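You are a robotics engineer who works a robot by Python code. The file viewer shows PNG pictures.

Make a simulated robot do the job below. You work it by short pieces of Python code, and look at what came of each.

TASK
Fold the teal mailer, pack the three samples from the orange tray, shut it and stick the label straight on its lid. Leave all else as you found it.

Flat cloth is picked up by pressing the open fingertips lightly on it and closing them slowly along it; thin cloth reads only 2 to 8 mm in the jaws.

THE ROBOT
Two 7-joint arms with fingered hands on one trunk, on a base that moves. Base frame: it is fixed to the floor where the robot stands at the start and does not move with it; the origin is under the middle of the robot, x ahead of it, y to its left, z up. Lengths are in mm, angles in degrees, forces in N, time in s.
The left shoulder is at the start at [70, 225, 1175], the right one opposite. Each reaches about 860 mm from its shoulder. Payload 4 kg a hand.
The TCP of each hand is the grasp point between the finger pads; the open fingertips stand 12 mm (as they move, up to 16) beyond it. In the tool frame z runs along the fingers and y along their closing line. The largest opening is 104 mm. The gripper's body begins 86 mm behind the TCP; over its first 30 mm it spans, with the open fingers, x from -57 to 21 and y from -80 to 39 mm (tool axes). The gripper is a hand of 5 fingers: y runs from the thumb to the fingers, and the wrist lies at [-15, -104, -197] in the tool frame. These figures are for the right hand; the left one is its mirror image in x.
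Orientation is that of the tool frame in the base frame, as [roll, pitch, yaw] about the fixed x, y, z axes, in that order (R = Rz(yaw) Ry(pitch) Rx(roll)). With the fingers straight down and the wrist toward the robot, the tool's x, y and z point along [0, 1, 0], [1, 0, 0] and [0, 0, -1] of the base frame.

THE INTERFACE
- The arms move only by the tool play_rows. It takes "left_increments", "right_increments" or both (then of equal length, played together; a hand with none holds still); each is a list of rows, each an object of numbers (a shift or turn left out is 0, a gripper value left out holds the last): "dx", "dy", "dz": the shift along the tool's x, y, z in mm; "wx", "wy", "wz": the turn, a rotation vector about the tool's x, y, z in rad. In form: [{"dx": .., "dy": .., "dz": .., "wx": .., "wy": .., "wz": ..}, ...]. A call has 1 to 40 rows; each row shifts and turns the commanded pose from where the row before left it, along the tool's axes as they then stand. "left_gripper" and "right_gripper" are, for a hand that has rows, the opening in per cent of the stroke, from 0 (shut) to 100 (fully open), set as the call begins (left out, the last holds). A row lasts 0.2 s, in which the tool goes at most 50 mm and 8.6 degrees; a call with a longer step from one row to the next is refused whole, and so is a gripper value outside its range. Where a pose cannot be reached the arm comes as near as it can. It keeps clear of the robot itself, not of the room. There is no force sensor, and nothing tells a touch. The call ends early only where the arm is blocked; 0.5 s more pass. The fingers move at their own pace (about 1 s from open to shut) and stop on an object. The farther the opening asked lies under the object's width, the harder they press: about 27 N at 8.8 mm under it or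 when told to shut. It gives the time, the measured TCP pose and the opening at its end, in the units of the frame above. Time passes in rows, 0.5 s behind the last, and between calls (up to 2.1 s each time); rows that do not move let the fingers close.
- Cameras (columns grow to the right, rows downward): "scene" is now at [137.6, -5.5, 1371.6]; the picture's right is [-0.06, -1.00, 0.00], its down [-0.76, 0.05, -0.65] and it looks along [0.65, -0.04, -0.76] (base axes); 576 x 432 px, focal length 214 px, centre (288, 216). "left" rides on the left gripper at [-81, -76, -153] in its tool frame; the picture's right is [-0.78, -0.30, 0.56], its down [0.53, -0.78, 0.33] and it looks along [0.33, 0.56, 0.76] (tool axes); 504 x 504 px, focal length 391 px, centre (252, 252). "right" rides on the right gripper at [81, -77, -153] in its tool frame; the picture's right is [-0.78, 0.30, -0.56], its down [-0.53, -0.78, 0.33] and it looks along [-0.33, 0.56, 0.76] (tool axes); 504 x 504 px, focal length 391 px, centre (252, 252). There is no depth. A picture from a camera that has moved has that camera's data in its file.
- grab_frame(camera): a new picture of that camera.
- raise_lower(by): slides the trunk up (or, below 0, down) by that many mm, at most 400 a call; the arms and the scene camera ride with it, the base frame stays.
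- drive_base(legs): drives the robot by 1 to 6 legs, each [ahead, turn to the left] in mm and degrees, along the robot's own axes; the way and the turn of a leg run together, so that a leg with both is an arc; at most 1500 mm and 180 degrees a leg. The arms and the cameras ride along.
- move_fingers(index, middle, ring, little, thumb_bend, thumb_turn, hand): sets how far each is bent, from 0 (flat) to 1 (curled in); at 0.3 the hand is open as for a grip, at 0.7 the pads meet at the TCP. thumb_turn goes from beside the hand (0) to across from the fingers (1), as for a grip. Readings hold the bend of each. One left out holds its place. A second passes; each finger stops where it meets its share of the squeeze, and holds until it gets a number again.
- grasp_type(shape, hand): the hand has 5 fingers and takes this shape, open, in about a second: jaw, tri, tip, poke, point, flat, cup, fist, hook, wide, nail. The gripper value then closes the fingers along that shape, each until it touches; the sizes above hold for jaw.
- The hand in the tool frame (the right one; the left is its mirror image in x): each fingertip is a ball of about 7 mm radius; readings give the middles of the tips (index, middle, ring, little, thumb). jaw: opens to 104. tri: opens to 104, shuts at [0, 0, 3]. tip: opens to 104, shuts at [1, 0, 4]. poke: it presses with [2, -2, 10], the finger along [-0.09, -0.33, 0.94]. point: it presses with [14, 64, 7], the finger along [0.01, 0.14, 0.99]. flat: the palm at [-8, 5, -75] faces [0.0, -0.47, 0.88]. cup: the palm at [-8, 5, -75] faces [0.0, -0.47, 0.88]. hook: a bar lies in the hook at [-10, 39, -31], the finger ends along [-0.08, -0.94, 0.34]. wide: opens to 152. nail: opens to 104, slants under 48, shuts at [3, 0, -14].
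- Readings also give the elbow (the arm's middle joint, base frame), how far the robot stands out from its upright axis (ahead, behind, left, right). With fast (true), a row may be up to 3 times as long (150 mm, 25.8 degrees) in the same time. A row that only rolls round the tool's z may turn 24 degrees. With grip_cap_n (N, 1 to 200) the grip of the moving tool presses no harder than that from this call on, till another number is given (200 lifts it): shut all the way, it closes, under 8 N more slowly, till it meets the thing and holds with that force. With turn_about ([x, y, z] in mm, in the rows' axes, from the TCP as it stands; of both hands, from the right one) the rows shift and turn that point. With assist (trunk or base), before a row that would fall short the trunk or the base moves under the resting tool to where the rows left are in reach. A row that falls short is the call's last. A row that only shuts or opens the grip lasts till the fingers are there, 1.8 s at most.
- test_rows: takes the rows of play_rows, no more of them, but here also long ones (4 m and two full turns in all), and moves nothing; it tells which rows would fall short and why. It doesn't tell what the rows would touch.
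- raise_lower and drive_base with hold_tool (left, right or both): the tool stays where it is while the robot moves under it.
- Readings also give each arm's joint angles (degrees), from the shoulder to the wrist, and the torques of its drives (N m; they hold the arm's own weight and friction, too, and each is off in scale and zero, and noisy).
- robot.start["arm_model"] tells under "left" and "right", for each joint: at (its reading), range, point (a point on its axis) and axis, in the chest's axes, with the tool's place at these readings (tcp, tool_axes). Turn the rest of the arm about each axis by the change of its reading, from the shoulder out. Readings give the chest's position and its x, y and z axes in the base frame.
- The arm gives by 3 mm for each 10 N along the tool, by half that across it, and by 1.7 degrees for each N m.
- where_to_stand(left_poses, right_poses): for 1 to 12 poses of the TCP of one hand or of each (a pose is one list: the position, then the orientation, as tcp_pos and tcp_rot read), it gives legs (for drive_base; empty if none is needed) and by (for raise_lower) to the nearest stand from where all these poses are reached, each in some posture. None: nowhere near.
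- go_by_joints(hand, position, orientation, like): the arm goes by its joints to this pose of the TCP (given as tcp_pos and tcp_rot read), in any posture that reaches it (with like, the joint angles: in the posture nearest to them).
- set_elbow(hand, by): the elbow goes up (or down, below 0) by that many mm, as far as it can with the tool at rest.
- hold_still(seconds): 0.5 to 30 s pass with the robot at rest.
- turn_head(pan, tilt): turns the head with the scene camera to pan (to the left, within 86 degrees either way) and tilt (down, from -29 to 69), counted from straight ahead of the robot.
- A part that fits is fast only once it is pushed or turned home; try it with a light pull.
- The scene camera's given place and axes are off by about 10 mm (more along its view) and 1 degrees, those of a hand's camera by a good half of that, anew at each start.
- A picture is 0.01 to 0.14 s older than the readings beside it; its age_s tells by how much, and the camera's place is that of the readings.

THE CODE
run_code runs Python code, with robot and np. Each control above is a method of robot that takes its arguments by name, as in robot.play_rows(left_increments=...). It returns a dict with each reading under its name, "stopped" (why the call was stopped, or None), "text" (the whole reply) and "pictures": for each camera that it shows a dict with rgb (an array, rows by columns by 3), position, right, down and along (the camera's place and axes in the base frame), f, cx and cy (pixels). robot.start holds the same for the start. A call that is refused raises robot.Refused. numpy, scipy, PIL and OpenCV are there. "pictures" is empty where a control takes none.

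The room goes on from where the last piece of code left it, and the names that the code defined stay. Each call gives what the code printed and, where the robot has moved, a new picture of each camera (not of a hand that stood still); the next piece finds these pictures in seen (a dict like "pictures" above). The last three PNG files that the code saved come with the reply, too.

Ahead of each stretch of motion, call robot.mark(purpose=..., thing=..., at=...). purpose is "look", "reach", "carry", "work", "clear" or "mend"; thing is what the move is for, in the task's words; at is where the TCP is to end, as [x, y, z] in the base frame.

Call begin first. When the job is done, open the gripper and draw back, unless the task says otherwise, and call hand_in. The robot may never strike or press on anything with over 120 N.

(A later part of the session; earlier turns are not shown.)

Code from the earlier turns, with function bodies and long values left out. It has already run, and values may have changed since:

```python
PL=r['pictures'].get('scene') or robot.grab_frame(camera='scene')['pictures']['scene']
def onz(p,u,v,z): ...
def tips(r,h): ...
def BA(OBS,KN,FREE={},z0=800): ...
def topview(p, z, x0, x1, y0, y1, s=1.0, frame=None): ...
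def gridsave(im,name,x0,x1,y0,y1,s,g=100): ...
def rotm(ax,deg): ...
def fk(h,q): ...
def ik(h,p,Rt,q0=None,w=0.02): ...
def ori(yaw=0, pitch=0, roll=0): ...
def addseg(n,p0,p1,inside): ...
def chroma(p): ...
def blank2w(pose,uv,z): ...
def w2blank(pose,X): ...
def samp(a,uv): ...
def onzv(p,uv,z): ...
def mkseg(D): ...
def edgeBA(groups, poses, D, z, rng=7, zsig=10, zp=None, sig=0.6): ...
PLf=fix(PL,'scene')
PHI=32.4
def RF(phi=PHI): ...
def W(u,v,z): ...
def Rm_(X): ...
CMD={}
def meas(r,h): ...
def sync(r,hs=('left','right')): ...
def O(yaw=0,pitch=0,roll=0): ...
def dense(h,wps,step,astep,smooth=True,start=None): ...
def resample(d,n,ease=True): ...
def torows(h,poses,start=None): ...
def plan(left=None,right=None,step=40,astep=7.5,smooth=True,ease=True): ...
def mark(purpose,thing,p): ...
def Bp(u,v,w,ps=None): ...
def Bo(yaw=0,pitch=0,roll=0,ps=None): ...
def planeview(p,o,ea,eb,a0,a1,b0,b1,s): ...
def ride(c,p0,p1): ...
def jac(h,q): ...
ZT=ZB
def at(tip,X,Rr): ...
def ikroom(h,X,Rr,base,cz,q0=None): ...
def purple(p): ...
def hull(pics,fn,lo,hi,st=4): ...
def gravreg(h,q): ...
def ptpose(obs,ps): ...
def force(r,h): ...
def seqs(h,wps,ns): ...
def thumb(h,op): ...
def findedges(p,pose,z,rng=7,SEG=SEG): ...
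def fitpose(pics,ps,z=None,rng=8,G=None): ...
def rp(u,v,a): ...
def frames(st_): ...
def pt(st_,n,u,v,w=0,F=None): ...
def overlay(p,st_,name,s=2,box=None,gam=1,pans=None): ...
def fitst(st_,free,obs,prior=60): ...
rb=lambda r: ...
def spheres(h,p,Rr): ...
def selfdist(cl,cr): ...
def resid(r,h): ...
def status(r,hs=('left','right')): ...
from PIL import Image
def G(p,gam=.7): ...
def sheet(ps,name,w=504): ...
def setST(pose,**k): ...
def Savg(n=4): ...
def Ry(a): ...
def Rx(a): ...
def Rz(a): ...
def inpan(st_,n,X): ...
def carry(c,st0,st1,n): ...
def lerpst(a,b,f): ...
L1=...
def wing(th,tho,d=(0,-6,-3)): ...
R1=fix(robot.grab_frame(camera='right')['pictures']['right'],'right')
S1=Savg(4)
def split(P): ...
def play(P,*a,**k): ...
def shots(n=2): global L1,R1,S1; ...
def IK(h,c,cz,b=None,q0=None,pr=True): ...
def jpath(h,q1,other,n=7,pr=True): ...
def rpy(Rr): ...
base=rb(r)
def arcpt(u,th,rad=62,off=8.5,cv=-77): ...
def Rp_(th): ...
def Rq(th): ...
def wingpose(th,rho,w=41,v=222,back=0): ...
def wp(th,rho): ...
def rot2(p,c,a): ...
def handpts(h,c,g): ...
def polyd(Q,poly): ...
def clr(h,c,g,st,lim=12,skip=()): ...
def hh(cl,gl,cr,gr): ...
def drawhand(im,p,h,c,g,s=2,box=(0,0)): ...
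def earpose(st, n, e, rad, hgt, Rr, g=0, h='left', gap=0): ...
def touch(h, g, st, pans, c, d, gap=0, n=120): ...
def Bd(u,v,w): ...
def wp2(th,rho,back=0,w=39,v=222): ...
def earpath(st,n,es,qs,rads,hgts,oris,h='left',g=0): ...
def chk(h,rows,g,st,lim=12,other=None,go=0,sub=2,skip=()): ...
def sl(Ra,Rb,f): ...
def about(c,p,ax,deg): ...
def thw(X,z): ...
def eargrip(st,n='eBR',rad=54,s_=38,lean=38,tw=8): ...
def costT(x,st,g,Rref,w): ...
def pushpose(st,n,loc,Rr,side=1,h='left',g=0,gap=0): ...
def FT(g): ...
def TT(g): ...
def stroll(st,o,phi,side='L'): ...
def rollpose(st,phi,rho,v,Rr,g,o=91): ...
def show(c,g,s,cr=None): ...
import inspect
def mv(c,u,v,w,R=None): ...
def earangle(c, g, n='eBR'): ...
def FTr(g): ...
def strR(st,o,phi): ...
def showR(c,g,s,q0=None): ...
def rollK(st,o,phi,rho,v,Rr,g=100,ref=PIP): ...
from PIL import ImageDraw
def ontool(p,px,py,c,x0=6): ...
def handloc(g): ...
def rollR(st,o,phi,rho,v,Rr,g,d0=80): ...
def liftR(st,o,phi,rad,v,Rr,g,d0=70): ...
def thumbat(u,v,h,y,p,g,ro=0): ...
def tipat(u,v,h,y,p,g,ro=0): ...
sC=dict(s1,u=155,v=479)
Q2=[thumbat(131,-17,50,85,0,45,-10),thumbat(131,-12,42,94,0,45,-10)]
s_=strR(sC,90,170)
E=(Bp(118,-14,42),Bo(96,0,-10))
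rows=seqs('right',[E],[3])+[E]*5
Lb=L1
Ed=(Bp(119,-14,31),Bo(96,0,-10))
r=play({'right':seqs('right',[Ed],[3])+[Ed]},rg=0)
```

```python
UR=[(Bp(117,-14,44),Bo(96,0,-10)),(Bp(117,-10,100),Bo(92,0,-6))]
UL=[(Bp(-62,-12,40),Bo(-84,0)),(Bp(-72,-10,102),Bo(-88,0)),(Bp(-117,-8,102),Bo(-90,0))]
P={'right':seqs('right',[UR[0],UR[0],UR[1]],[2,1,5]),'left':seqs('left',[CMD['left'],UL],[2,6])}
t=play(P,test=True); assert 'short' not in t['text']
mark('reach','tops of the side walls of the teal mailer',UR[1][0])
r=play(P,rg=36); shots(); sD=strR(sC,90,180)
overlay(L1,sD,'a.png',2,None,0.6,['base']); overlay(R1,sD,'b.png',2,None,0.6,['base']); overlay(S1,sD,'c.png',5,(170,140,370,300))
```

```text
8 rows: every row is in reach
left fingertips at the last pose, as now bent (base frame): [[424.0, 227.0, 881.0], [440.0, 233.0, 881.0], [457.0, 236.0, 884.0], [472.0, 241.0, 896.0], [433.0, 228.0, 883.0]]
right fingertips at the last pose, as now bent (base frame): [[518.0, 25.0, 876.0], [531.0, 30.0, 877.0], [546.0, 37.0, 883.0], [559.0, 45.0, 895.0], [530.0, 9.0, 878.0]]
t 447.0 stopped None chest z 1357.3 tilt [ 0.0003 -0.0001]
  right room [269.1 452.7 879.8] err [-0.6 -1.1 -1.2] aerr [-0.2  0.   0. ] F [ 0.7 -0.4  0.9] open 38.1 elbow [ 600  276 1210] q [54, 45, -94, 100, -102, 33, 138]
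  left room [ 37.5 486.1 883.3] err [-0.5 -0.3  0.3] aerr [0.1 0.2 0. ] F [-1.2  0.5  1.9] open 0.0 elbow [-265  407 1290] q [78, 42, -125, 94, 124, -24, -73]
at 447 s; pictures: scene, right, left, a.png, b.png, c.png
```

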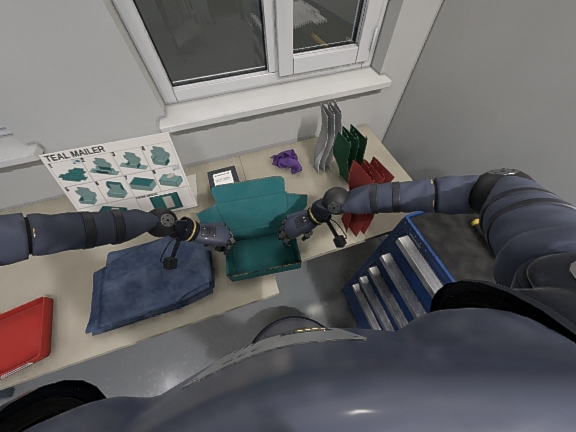

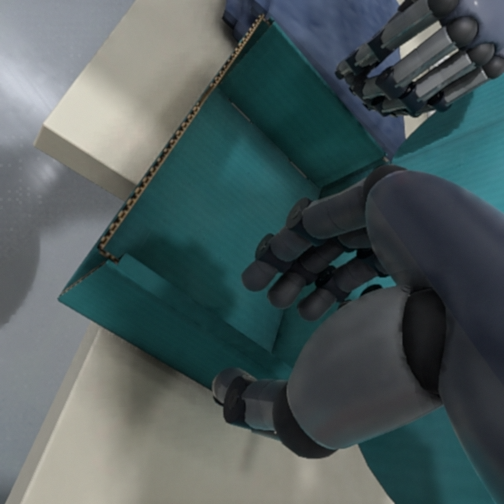

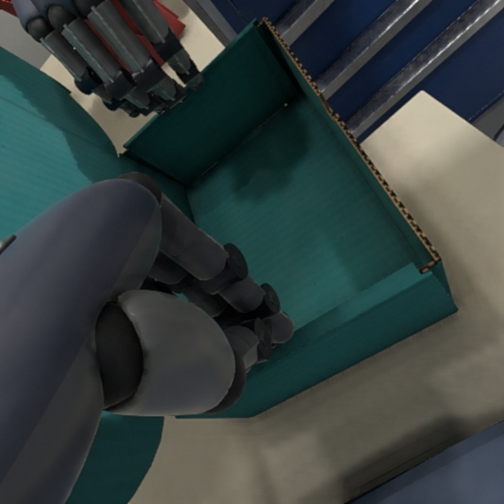

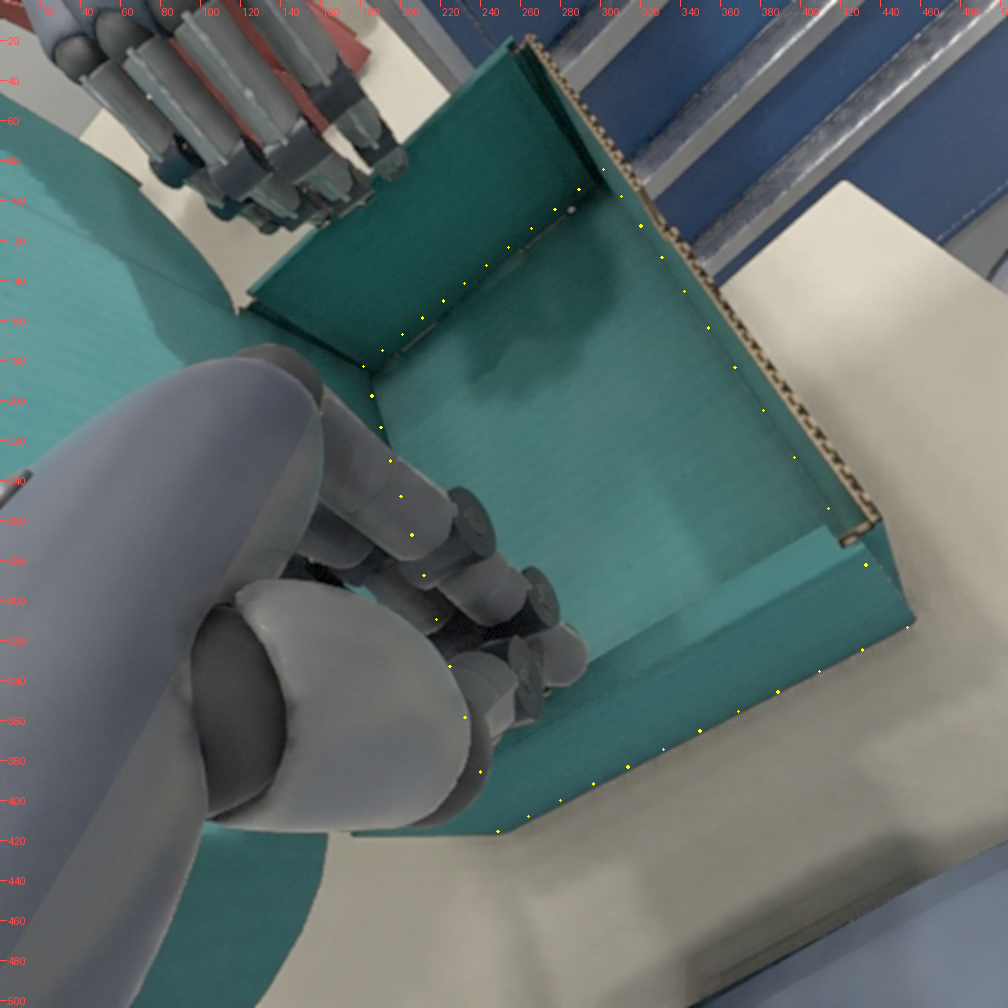

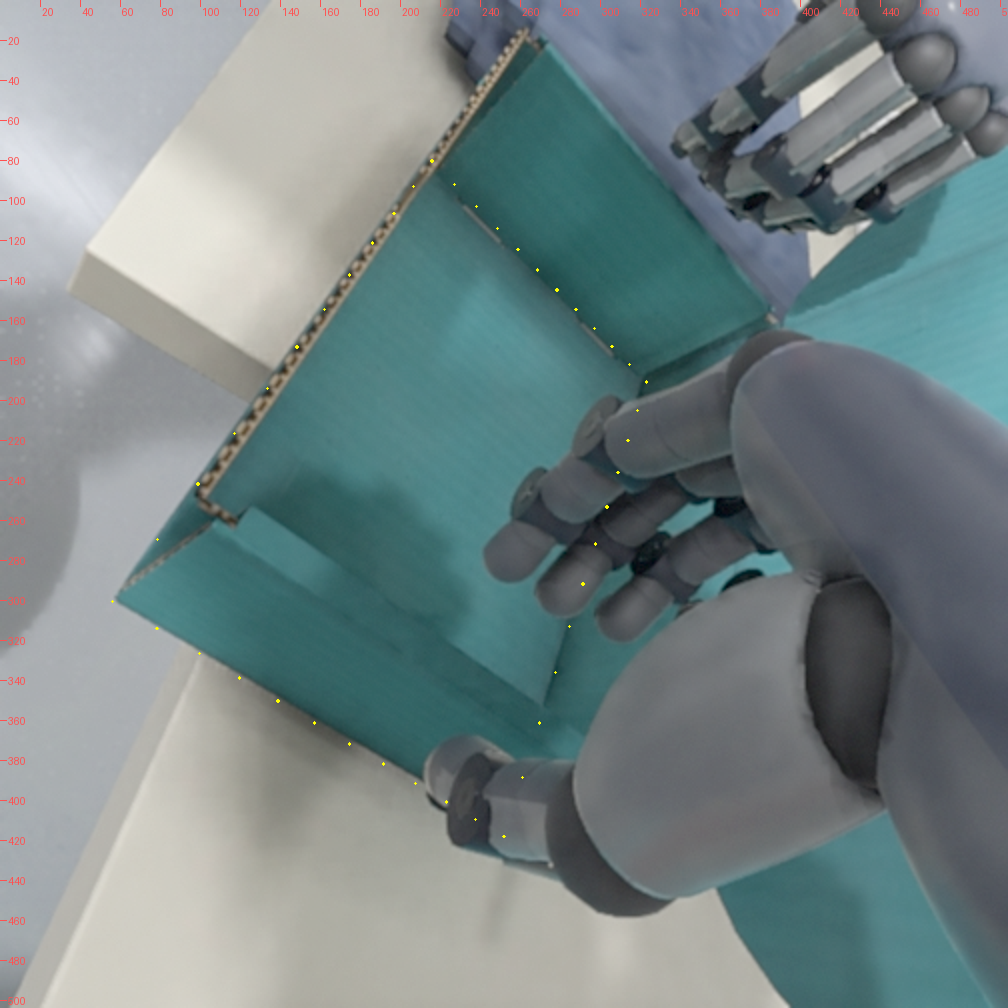

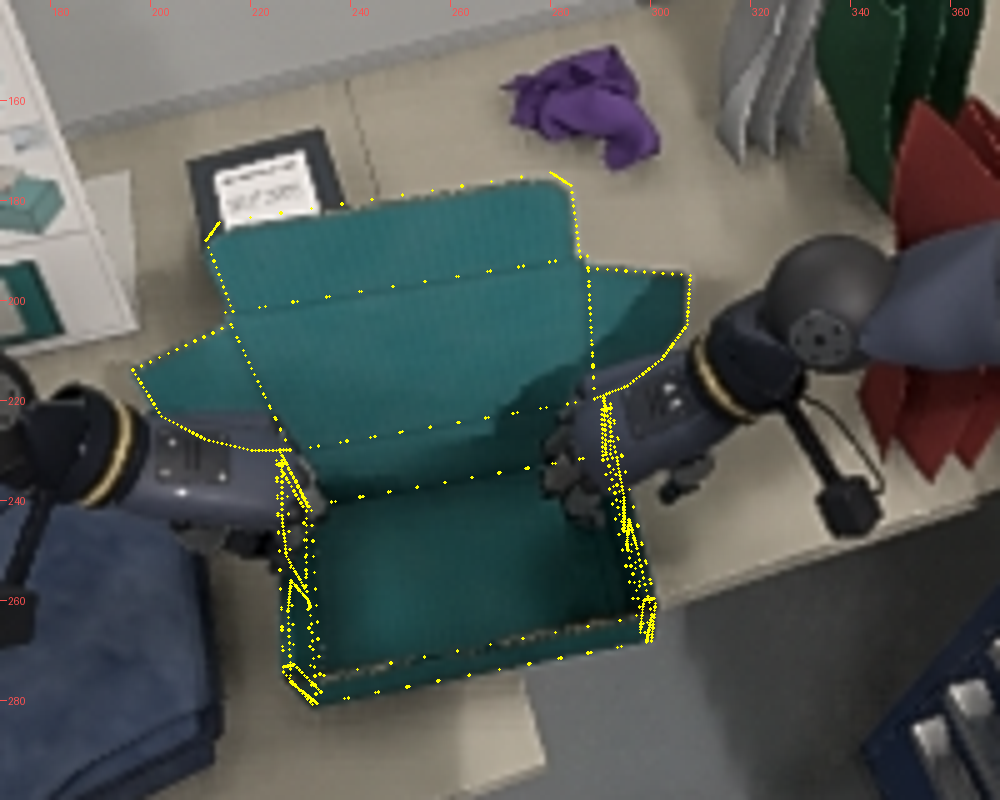

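```python
Lb,Rb_=L1,R1
obs=[(R1,('base',122.5,-78,-1.5),(58,299)),(R1,('front',117.5,-153,0),(100,248)),(R1,('front',-117.5,-153,0),(264,16)),(L1,('base',-122.5,-78,-1.5),(458,310)),(L1,('base',-122.5,77,-1.5),(252,417)),(L1,('front',-117.5,-153,0),(438,258)),(L1,('front',117.5,-153,0),(264,19)),(L1,('lid',110.5,156,0),(119,156)),(S1,('wR',177,275,0),(308,195)),(S1,('wL',-177,275,0),(196.5,213.8))]
sD=fitst(sD,['u','v','a','front','back','lid'],obs); pose=np.array([*W(sD['u'],sD['v'],0)[:2],sD['a']+PHI])
print([np.round(inpan(sD,'base',x),1).tolist() for x in tips(r,'left')], r['left_fingertips'])
print('L strip corners', [inpan(sD,'base',onz(L1,*px,ZT+79.5)).round(1) for px in [(413,263),(421,273),(293,332)]])
print('R strip corners', [inpan(sD,'base',onz(R1,*px,ZT+79.5)).round(1) for px in [(126,253),(118,262),(270,351)]])
```

```text
{'u': 154.5, 'v': 479.3, 'a': -7.0, 'front': 84.8, 'back': 86.7, 'lid': -2.7} res [-3.7  4.9 -0.3  3.6 -0.2 -0.2  0.4  4.9  0.1  2.3  0.2  5.   0.3 -1.5
 -0.7 -0.6 -0.5 -0.4 -0.4  0.5]
[[-116.4, -13.6, 99.6], [-115.4, 3.4, 100.1], [-113.1, 20.5, 102.1], [-110.8, 35.8, 114.4], [-116.2, -5.9, 101.9]] [[-6.1, 0.6, 2.7], [10.9, 1.5, 2.2], [28.1, 3.6, 0.2], [43.4, 5.7, -12.0], [1.6, 0.8, 0.4]]
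L strip corners [array([-113.4,  -75.3,   79.5]), array([-119.1,  -75.8,   79.5]), array([-113.3,  -10.4,   79.5])]
R strip corners [array([113. , -75.3,  79.5]), array([118.5, -76.1,  79.5]), array([111.9,  12.6,  79.5])]
at 447 s; pictures: none, as the robot has not moved
```

```python
DR=(Bp(117.5,-8,80),Bo(90,0,-2)); DL=(Bp(-117.5,-8,80),Bo(-90,0))
P={'right':seqs('right',[(Bp(117.5,-8,99),Bo(90,0,-2)),DR,DR],[2,3,1]),'left':seqs('left',[(Bp(-117.5,-8,99),Bo(-90,0)),DL,DL],[2,3,1])}
mark('work','tops of the side walls of the teal mailer',DR[0])
r=play(P,rg=0); shots()
for h in('left','right'): print([np.round(inpan(sD,'base',x),1).tolist() for x in tips(r,h)])
def crop(p,box,s,gam=0.6):
    im=Image.fromarray(np.clip((p['rgb']/255.)**gam*255,0,255).astype(np.uint8)).crop(box); return im.resize((int(im.width*s),int(im.height*s)),Image.BICUBIC)
def side(ims,name):
    Wd=sum(i.width for i in ims);H=max(i.height for i in ims);o=Image.new('RGB',(Wd,H));x=0
    for i in ims:o.paste(i,(x,0));x+=i.width
    o.save(name)
side([crop(Lb,(170,70,320,200),5),crop(L1,(165,55,315,185),5)],'a.png'); side([crop(Rb_,(200,70,340,200),5),crop(R1,(200,50,340,180),5)],'b.png')
```

```text
t 448.7 stopped None chest z 1357.8 tilt [-0.0019 -0.0014]
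  right room [268.3 457.2 861. ] err [-1.8  0.1  0. ] aerr [0.3 0.1 0.2] F [-2.4  0.5  1.1] open 5.7 elbow [ 592  282 1198] q [52, 42, -93, 94, -95, 34, 133]
  left room [ 39.  485.  870.7] err [ 2.1 -0.7  9.7] aerr [ 0.2 -0.1  0.1] F [-1.9 -1.9 21.9] open 0.0 elbow [-263  404 1275] q [74, 42, -123, 92, 124, -24, -74]
[[-117.3, -14.7, 87.5], [-113.8, 2.5, 87.5], [-111.7, 19.7, 89.6], [-109.7, 34.9, 101.9], [-114.5, -6.8, 89.3]]
[[106.2, -14.3, 75.1], [105.5, 4.1, 77.0], [107.5, 19.4, 79.3], [109.9, 35.4, 94.6], [128.5, -8.1, 76.2]]
at 449 s; pictures: scene, right, left, a.png, b.png
```

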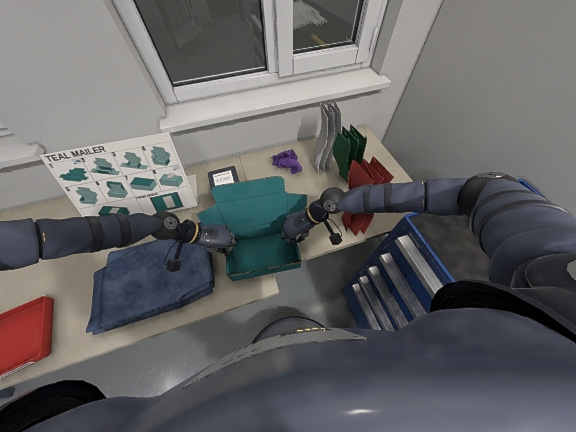

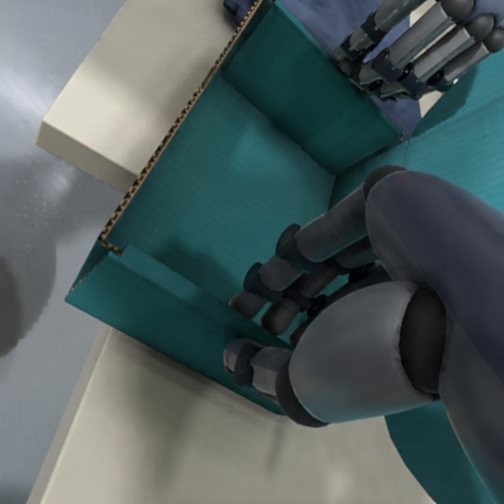

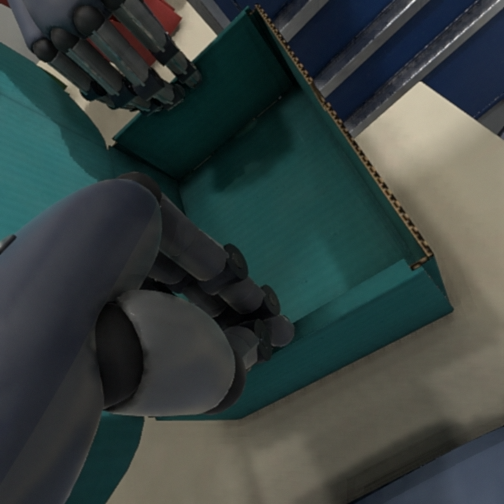

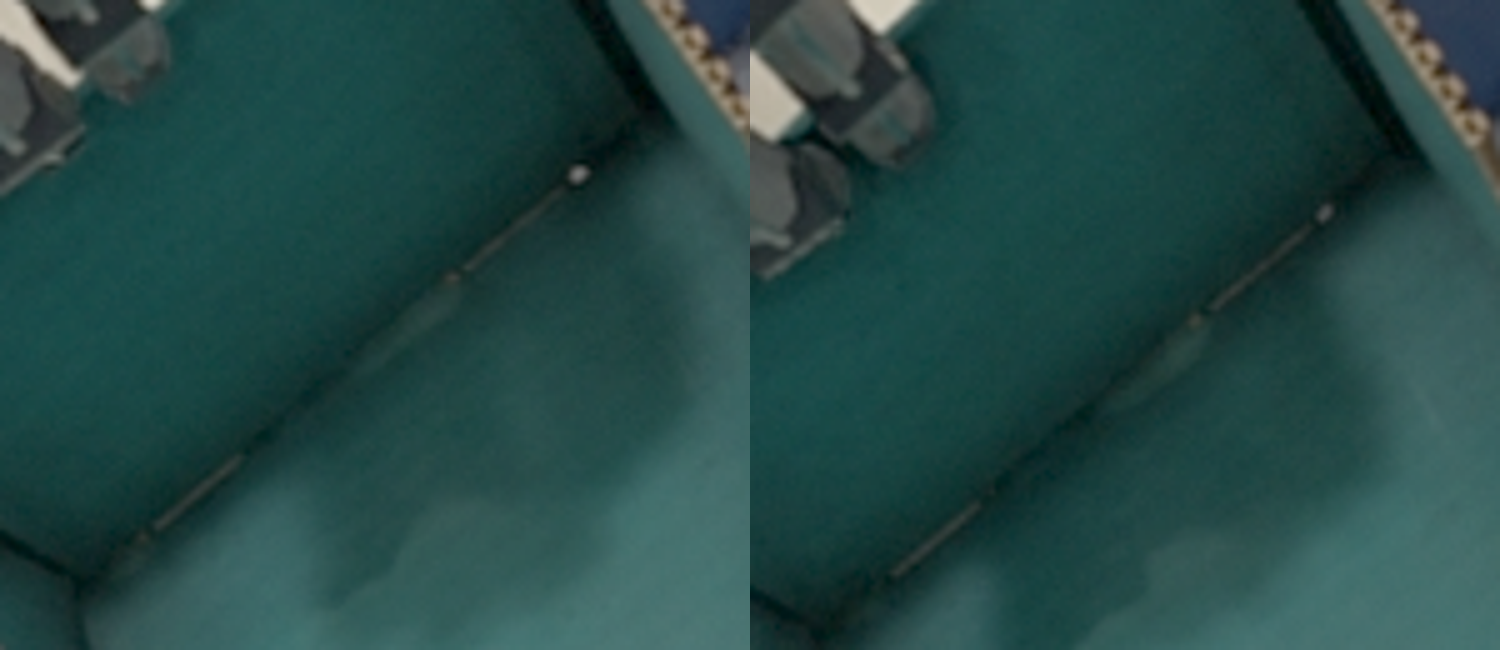

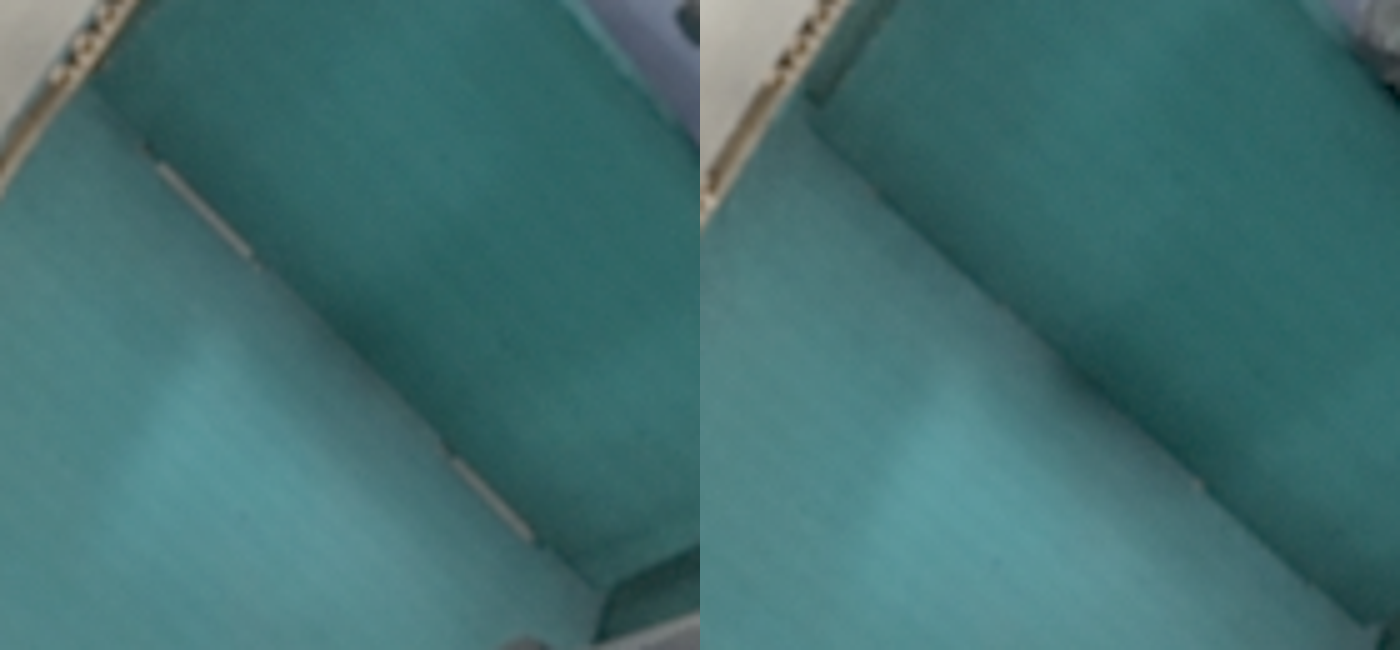

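```python
R_=Bo(90,0,2)
w1=(Bp(119,-8,84),R_); w2=at(FTr(40),Bp(104,-14,98),R_); w3=at(FTr(40),Bp(116,-14,97),R_); w4=at(FTr(40),Bp(116,-14,77),R_)
P={'right':seqs('right',[w1,[w2,w3],w4,w4],[1,3,3,1])}
mark('mend','top of the right side wall of the teal mailer',w4[0])
r=play(P,rg=40); shots()
print([np.round(inpan(sD,'base',x),1).tolist() for x in tips(r,'right')])
side([crop(Lb,(170,70,320,200),5),crop(L1,(165,55,315,185),5)],'a.png')
```

```text
t 450.8 stopped None chest z 1356.9 tilt [-0.003 -0.002]
  right room [293.  453.5 871.4] err [-3.3 -0.5  7.7] aerr [0.1 1.  0.5] F [ 0.9 -2.8 17.9] open 41.5 elbow [ 604  273 1204] q [53, 44, -92, 92, -83, 38, 123]
[[114.8, -15.6, 87.9], [113.8, 1.7, 87.4], [112.4, 18.2, 90.3], [110.7, 34.0, 101.6], [169.8, -9.0, 86.4]]
at 451 s; pictures: scene, right, a.png
```

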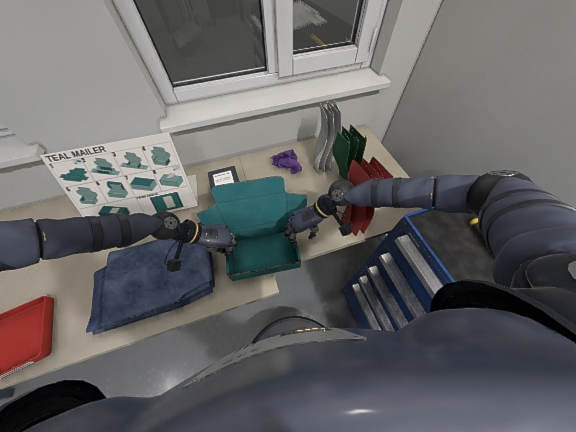

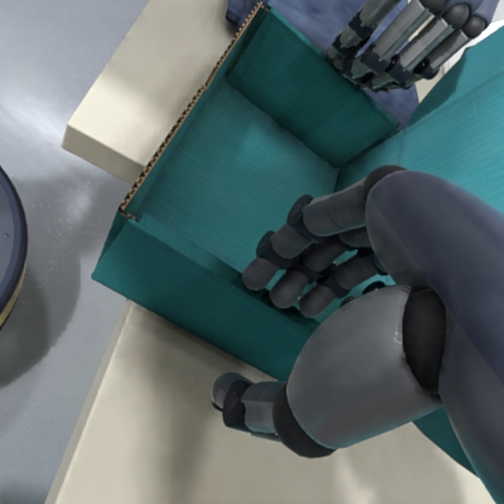

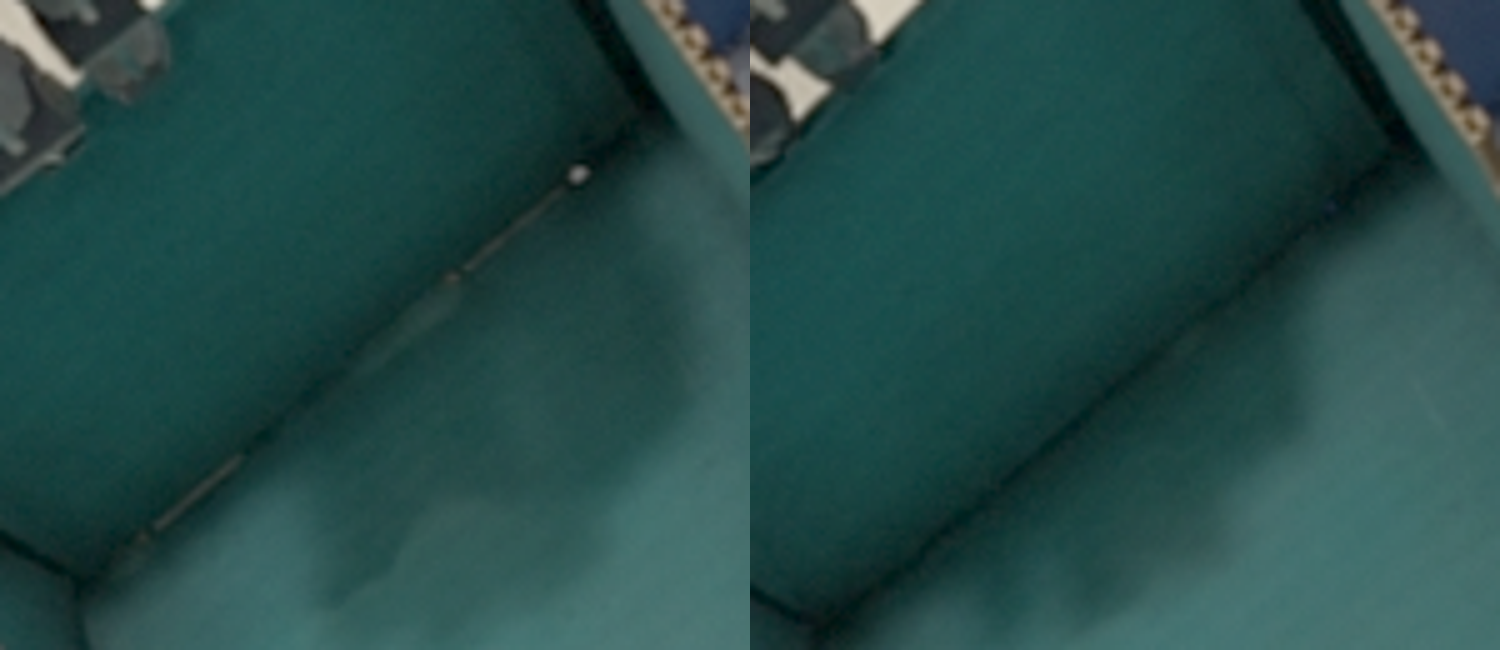

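```python
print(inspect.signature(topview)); 
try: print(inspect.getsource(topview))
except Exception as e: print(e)
crop(PL,(0,0,576,432),2,1).save('a.png')
print(Rm_(PL['position']).round(), Rm_(PL['along']).round(2))
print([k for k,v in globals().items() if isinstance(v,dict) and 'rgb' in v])
```

```text
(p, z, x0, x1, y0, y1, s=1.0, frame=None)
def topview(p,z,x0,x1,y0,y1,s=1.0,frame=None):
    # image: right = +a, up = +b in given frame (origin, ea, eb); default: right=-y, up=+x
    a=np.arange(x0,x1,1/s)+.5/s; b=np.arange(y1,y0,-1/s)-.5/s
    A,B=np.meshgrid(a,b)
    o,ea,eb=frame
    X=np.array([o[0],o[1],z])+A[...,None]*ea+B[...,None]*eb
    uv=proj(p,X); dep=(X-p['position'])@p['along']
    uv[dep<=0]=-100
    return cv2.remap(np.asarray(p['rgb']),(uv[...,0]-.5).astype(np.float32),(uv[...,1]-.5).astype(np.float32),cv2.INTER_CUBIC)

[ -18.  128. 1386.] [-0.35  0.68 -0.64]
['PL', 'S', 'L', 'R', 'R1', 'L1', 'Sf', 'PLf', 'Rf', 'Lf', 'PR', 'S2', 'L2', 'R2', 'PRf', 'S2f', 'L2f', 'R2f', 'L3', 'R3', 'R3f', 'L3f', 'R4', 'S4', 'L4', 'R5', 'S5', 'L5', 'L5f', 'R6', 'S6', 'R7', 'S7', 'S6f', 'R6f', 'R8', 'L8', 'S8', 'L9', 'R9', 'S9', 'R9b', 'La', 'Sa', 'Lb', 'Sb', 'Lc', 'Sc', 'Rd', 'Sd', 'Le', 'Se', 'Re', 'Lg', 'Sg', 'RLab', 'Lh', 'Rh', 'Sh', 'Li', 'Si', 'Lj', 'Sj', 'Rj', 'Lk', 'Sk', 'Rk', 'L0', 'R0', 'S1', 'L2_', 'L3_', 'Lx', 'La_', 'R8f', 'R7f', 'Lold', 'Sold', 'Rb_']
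at 451 s; pictures: a.png
```

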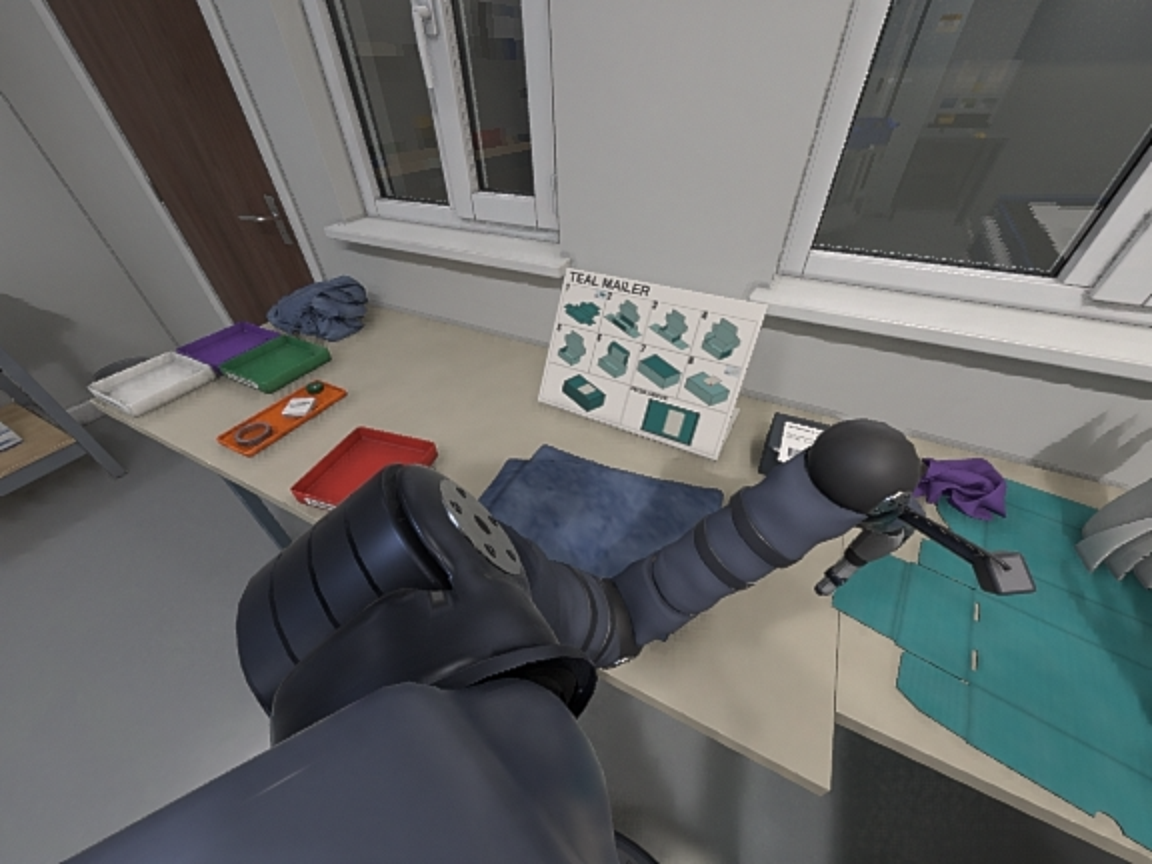

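```python
fr=(W(0,0,0),W(1,0,0)-W(0,0,0),W(0,1,0)-W(0,0,0))
im=Image.fromarray(np.clip(topview(PLf,783,-1500,300,250,1100,0.7,fr),0,255).astype(np.uint8)); d=ImageDraw.Draw(im)
for u in range(-1500,300,100): d.text(((u+1500)*.7,2),str(u),fill=(255,255,0)); 
for v in range(300,1100,100): d.text((2,(1100-v)*.7),str(v),fill=(255,255,0))
for u in range(-1500,300,100):
    for v in range(300,1100,100): x,y=(u+1500)*.7,(1100-v)*.7; d.ellipse([x-1,y-1,x+1,y+1],fill=(255,255,0))
im.save('a.png')
crop(PL,(100,180,190,240),10,1).save('b.png')
crop(S1,(30,125,210,235),6,1).save('c.png')
```

```text
at 451 s; pictures: a.png, b.png, c.png
```

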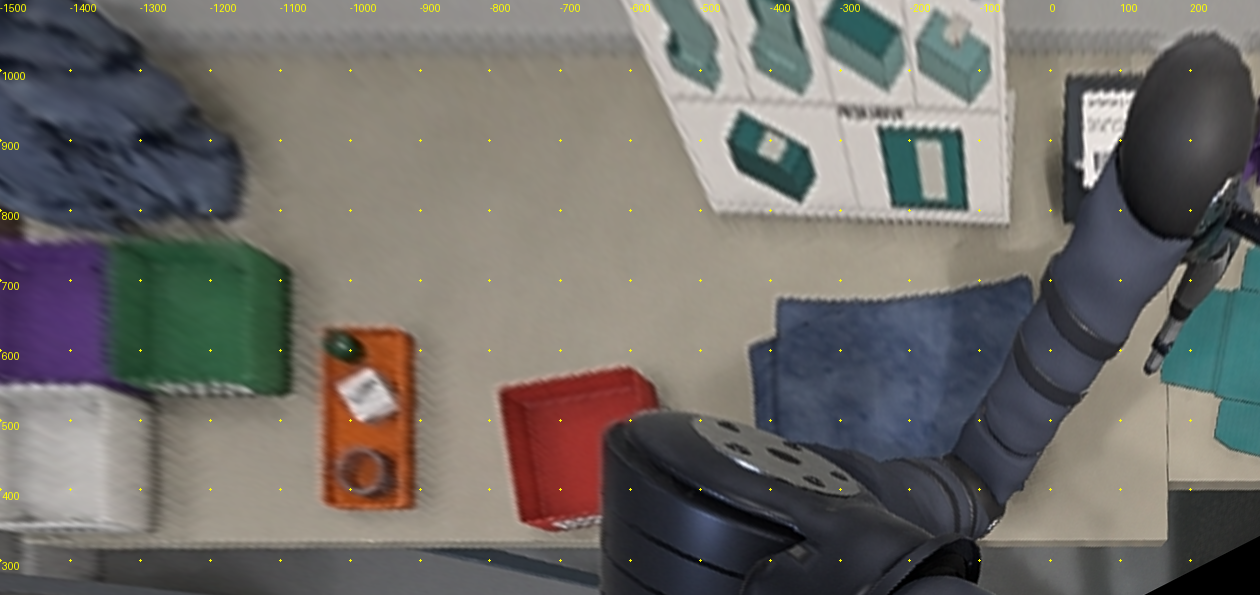

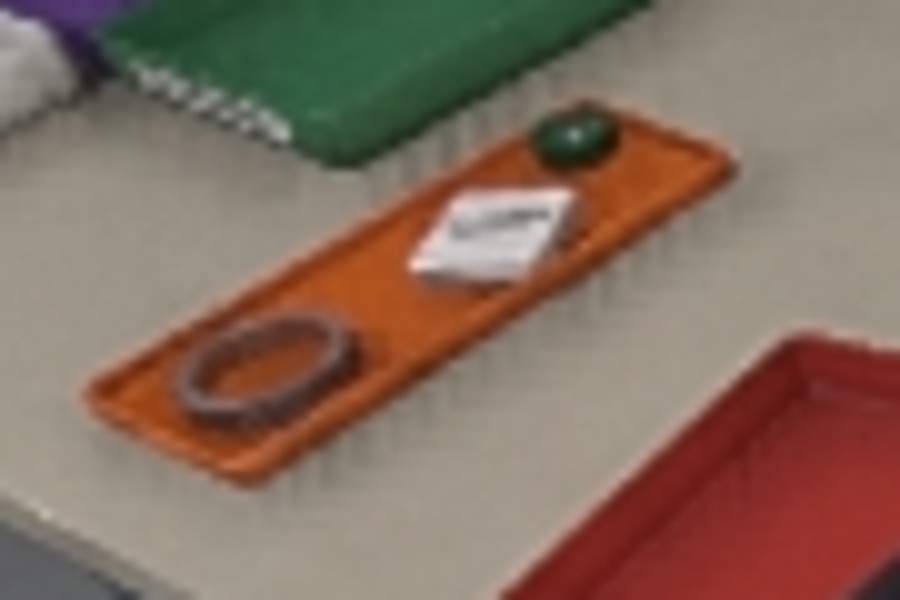

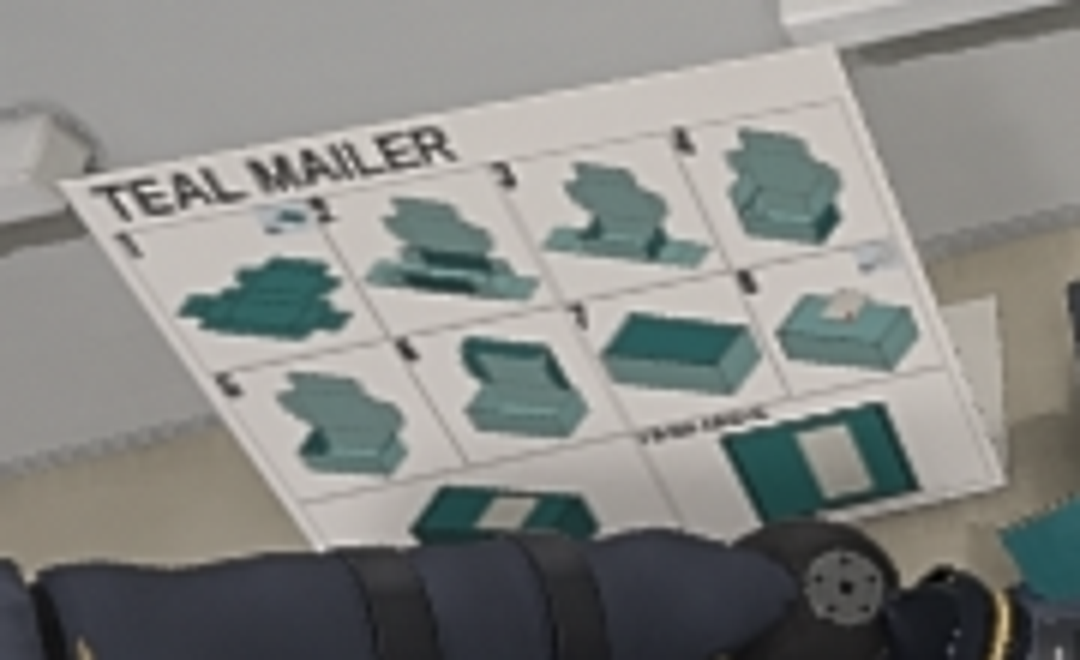

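```python
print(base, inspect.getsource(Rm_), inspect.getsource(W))
GL=(Bp(-118,-6,46),Bo(-95,0,18)); GR=(Bp(118,-6,46),Bo(95,0,-18))
print(clr('left',GL,35,sD,12),clr('right',GR,35,sD,12))
ql=r['left_joint angles']; qr=r['right_joint angles']
IK('left',GL,1357,q0=ql); IK('right',GR,1357,q0=qr)
psF=np.array([*W(-775,668,0)[:2],PHI]); bF=(-765,85,PHI)
for dz in (0,90):
    IK('left',(Bp(-118,-6,46+dz,psF),Bo(-95,0,18,psF)),1357,bF,q0=ql); IK('right',(Bp(118,-6,46+dz,psF),Bo(95,0,-18,psF)),1357,bF,q0=qr)
# table leg from the stored picture
for px in [(113,240),(123,246),(138,272),(146,272)]: print(px,[Rm_(onz(PLf,*px,z)).round().astype(int).tolist() for z in (740,600,400,200,0)])
```

```text
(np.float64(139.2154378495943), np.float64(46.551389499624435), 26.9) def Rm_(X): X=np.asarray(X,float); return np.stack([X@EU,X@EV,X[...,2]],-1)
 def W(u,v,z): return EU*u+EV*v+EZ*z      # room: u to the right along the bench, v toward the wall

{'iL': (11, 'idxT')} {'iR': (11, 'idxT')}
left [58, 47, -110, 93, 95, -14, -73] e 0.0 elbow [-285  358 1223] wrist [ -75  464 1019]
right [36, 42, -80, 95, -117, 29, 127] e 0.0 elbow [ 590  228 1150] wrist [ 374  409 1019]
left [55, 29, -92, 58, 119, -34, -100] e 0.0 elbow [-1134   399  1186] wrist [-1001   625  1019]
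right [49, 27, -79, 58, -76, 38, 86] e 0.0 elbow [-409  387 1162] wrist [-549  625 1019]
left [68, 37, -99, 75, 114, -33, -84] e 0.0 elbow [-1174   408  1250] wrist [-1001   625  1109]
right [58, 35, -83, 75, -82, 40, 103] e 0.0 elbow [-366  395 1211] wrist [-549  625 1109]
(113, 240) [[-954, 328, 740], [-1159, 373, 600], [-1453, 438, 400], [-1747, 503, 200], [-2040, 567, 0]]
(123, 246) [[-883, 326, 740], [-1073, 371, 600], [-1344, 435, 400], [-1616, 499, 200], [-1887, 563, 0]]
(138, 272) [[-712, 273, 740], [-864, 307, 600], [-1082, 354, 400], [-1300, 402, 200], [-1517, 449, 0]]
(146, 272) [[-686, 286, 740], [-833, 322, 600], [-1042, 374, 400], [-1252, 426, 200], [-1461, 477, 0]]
at 451 s; pictures: none, as the robot has not moved
```

```python
P0={'left':seqs('left',[(Bp(-118,-8,100),Bo(-91,0,3))],[2]),'right':seqs('right',[at(FTr(40),Bp(110,-14,99),Bo(91,0,-2))],[2])}
P={'left':P0['left'],'right':P0['right']}
cl,cr=CMD['left'],CMD['right']
PL_=seqs('left',[(Bp(-118,-8,101),Bo(-91,0,3)),(Bp(-118,-8,101),Bo(-92,0,8)),GL],[2,1,5]); PR_=seqs('right',[at(FTr(40),Bp(112,-14,98),Bo(91,0,-1)),(Bp(119,-8,101),Bo(92,0,-8)),GR],[1,2,5])
P={'left':PL_,'right':PR_}
chk('right',PR_,40,sD,8); chk('left',PL_,40,sD,8)
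t=play(P,test=True); assert 'short' not in t['text']
```

```text
0 [140  -8 104] {'oR': (4, 'midT'), 'tR': (-1, 'midT'), 'iR': (1, 'midT')}  wrist [ 397  455 1082]
1 [129  -8 103] {}  wrist [ 385  445 1081]
2 [119  -8 101] {}  wrist [ 374  435 1079]
3 [119  -8  95] {}  wrist [ 374  432 1072]
4 [119  -7  81] {}  wrist [ 374  425 1057]
5 [118  -7  66] {}  wrist [ 373  419 1042]
6 [118  -6  52] {}  wrist [ 373  412 1026]
7 [118  -6  46] {}  wrist [ 373  409 1019]
0 [-118   -8   90] {}  wrist [ -65  509 1069]
1 [-118   -8  101] {}  wrist [ -66  505 1080]
2 [-118   -8  101] {}  wrist [ -68  490 1079]
3 [-118   -8   95] {}  wrist [ -69  487 1072]
4 [-118   -7   81] {}  wrist [ -71  480 1057]
5 [-118   -7   66] {}  wrist [ -72  473 1042]
6 [-118   -6   52] {}  wrist [ -74  467 1026]
7 [-118   -6   46] {}  wrist [ -75  464 1019]
8 rows: every row is in reach
left fingertips at the last pose, as now bent (base frame): [[425.0, 230.0, 824.0], [442.0, 233.0, 829.0], [457.0, 235.0, 836.0], [468.0, 237.0, 852.0], [433.0, 230.0, 828.0]]
right fingertips at the last pose, as now bent (base frame): [[514.0, 37.0, 820.0], [529.0, 46.0, 826.0], [540.0, 55.0, 833.0], [549.0, 62.0, 850.0], [548.0, -7.0, 822.0]]
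at 451 s; pictures: scene
```

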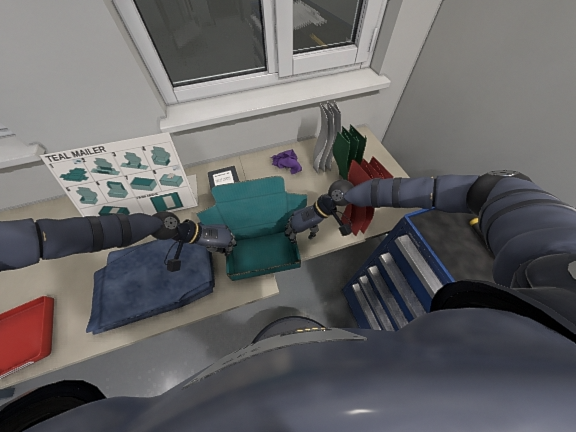

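```python
mark('reach','side walls of the teal mailer',GR[0])
r=play({'left':PL_[:2],'right':PR_[:2]},quiet=True)
r=play({'left':PL_[2:],'right':PR_[2:]},lg=34,rg=34,quiet=True)
shots(); side([crop(L1,(130,0,330,200),3.5),crop(R1,(200,0,400,200),3.5)],'a.png')
r=play({'left':[GL]*5,'right':[GR]*5},lg=0,rg=0)
for h in('left','right'): print([np.round(inpan(sD,'base',x),1).tolist() for x in tips(r,h)])
```

```text
t 456.4 stopped None chest z 1357.6 tilt [0. 0.]
  left room [ 37.2 488.5 830.1] err [0.5 0.8 3.1] aerr [0.2 0.1 0. ] F [0.5 1.7 0.2] open 3.7 elbow [-270  389 1249] q [67, 43, -124, 94, 107, -5, -78]
  right room [269.1 458.  825. ] err [-1.8 -1.  -2. ] aerr [-0.2 -0.3  0.5] F [-1.5 -0.7  0. ] open 3.1 elbow [ 596  264 1178] q [47, 42, -96, 95, -118, 21, 137]
[[-110.0, -15.2, 43.1], [-109.4, 6.4, 50.3], [-109.8, 20.6, 56.8], [-109.9, 29.5, 73.2], [-128.0, -5.6, 46.0]]
[[108.2, -11.0, 38.7], [107.6, 2.9, 43.1], [108.0, 17.7, 52.6], [107.4, 29.6, 68.9], [126.7, -7.2, 41.8]]
at 456 s; pictures: scene, right, left, a.png
```

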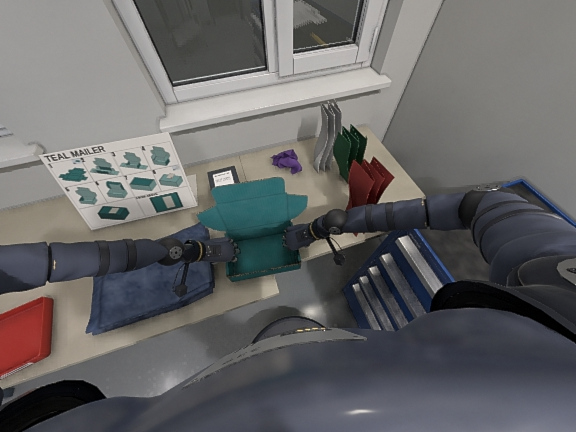

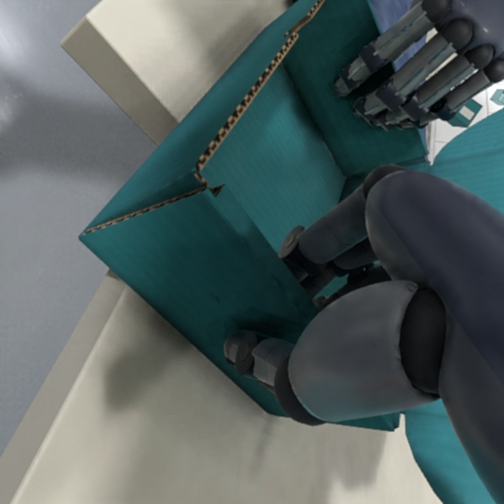

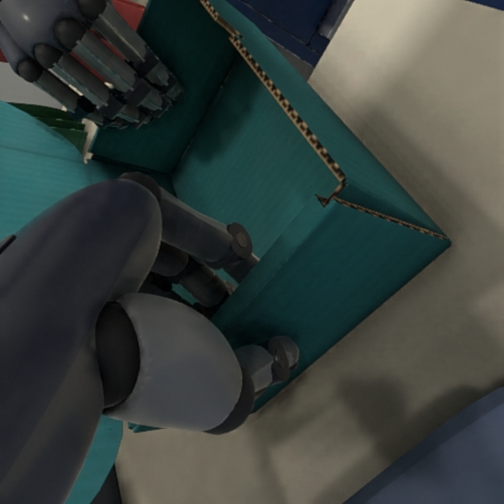

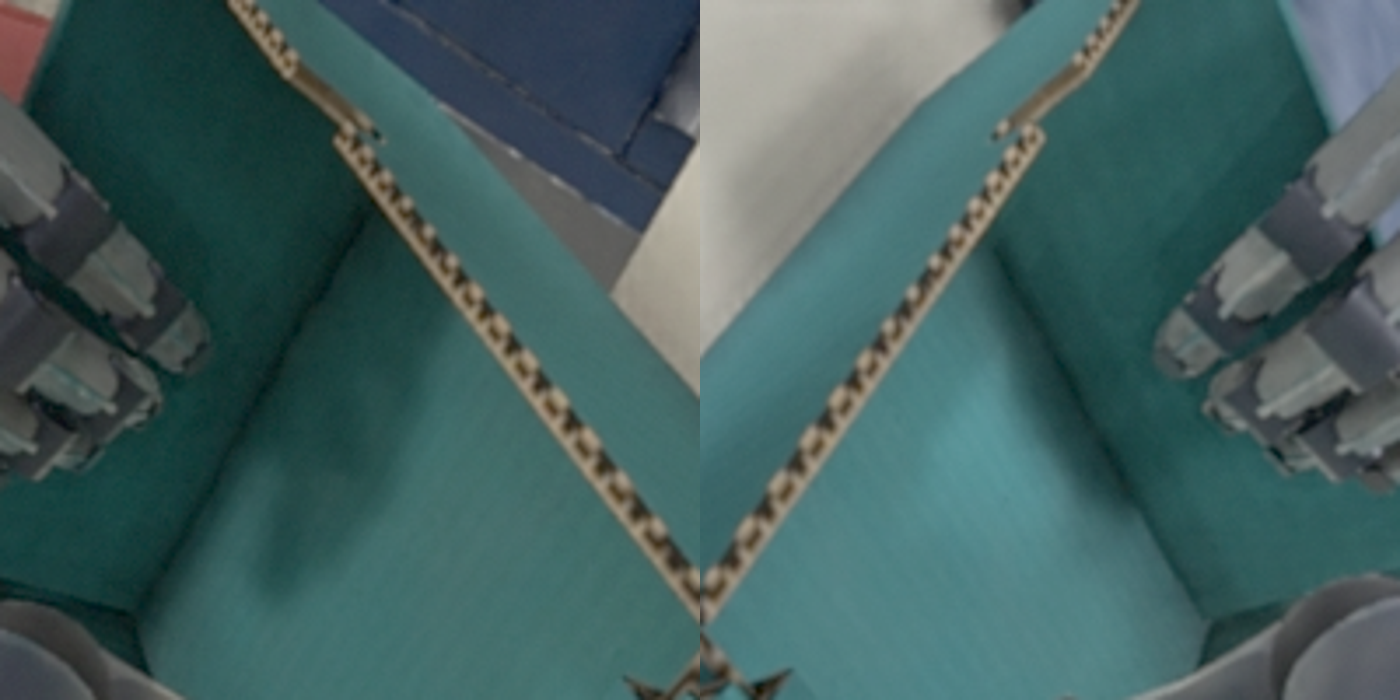

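```python
up=lambda c,d:(c[0]+[0,0,d],c[1])
P=plan(left=[up(GL,100)],right=[up(GR,100)],step=25)
mark('carry','teal mailer, to the orange tray',Bp(118,-6,146,psF))
r=play(P); shots(); sU=dict(sD,z=100); overlay(S1,sU,'a.png',4,(150,110,400,310))
```

```text
t 458.1 stopped None chest z 1359.8 tilt [0.0003 0.0002]
  left room [ 36.8 486.4 927.2] err [ 0.2 -1.4  0.2] aerr [ 0.1  0.1 -0.1] F [ 1.7  0.9 -2.3] open 4.0 elbow [-260  420 1366] q [95, 40, -147, 110, 110, 2, -65]
  right room [269.  457.1 926.1] err [-1.9 -1.8 -0.9] aerr [-0.2 -0.2  0.3] F [ 1.2 -0.8  0.8] open 3.1 elbow [ 625  259 1221] q [53, 50, -92, 112, -120, 32, 145]
at 458 s; pictures: scene, right, left, a.png
```

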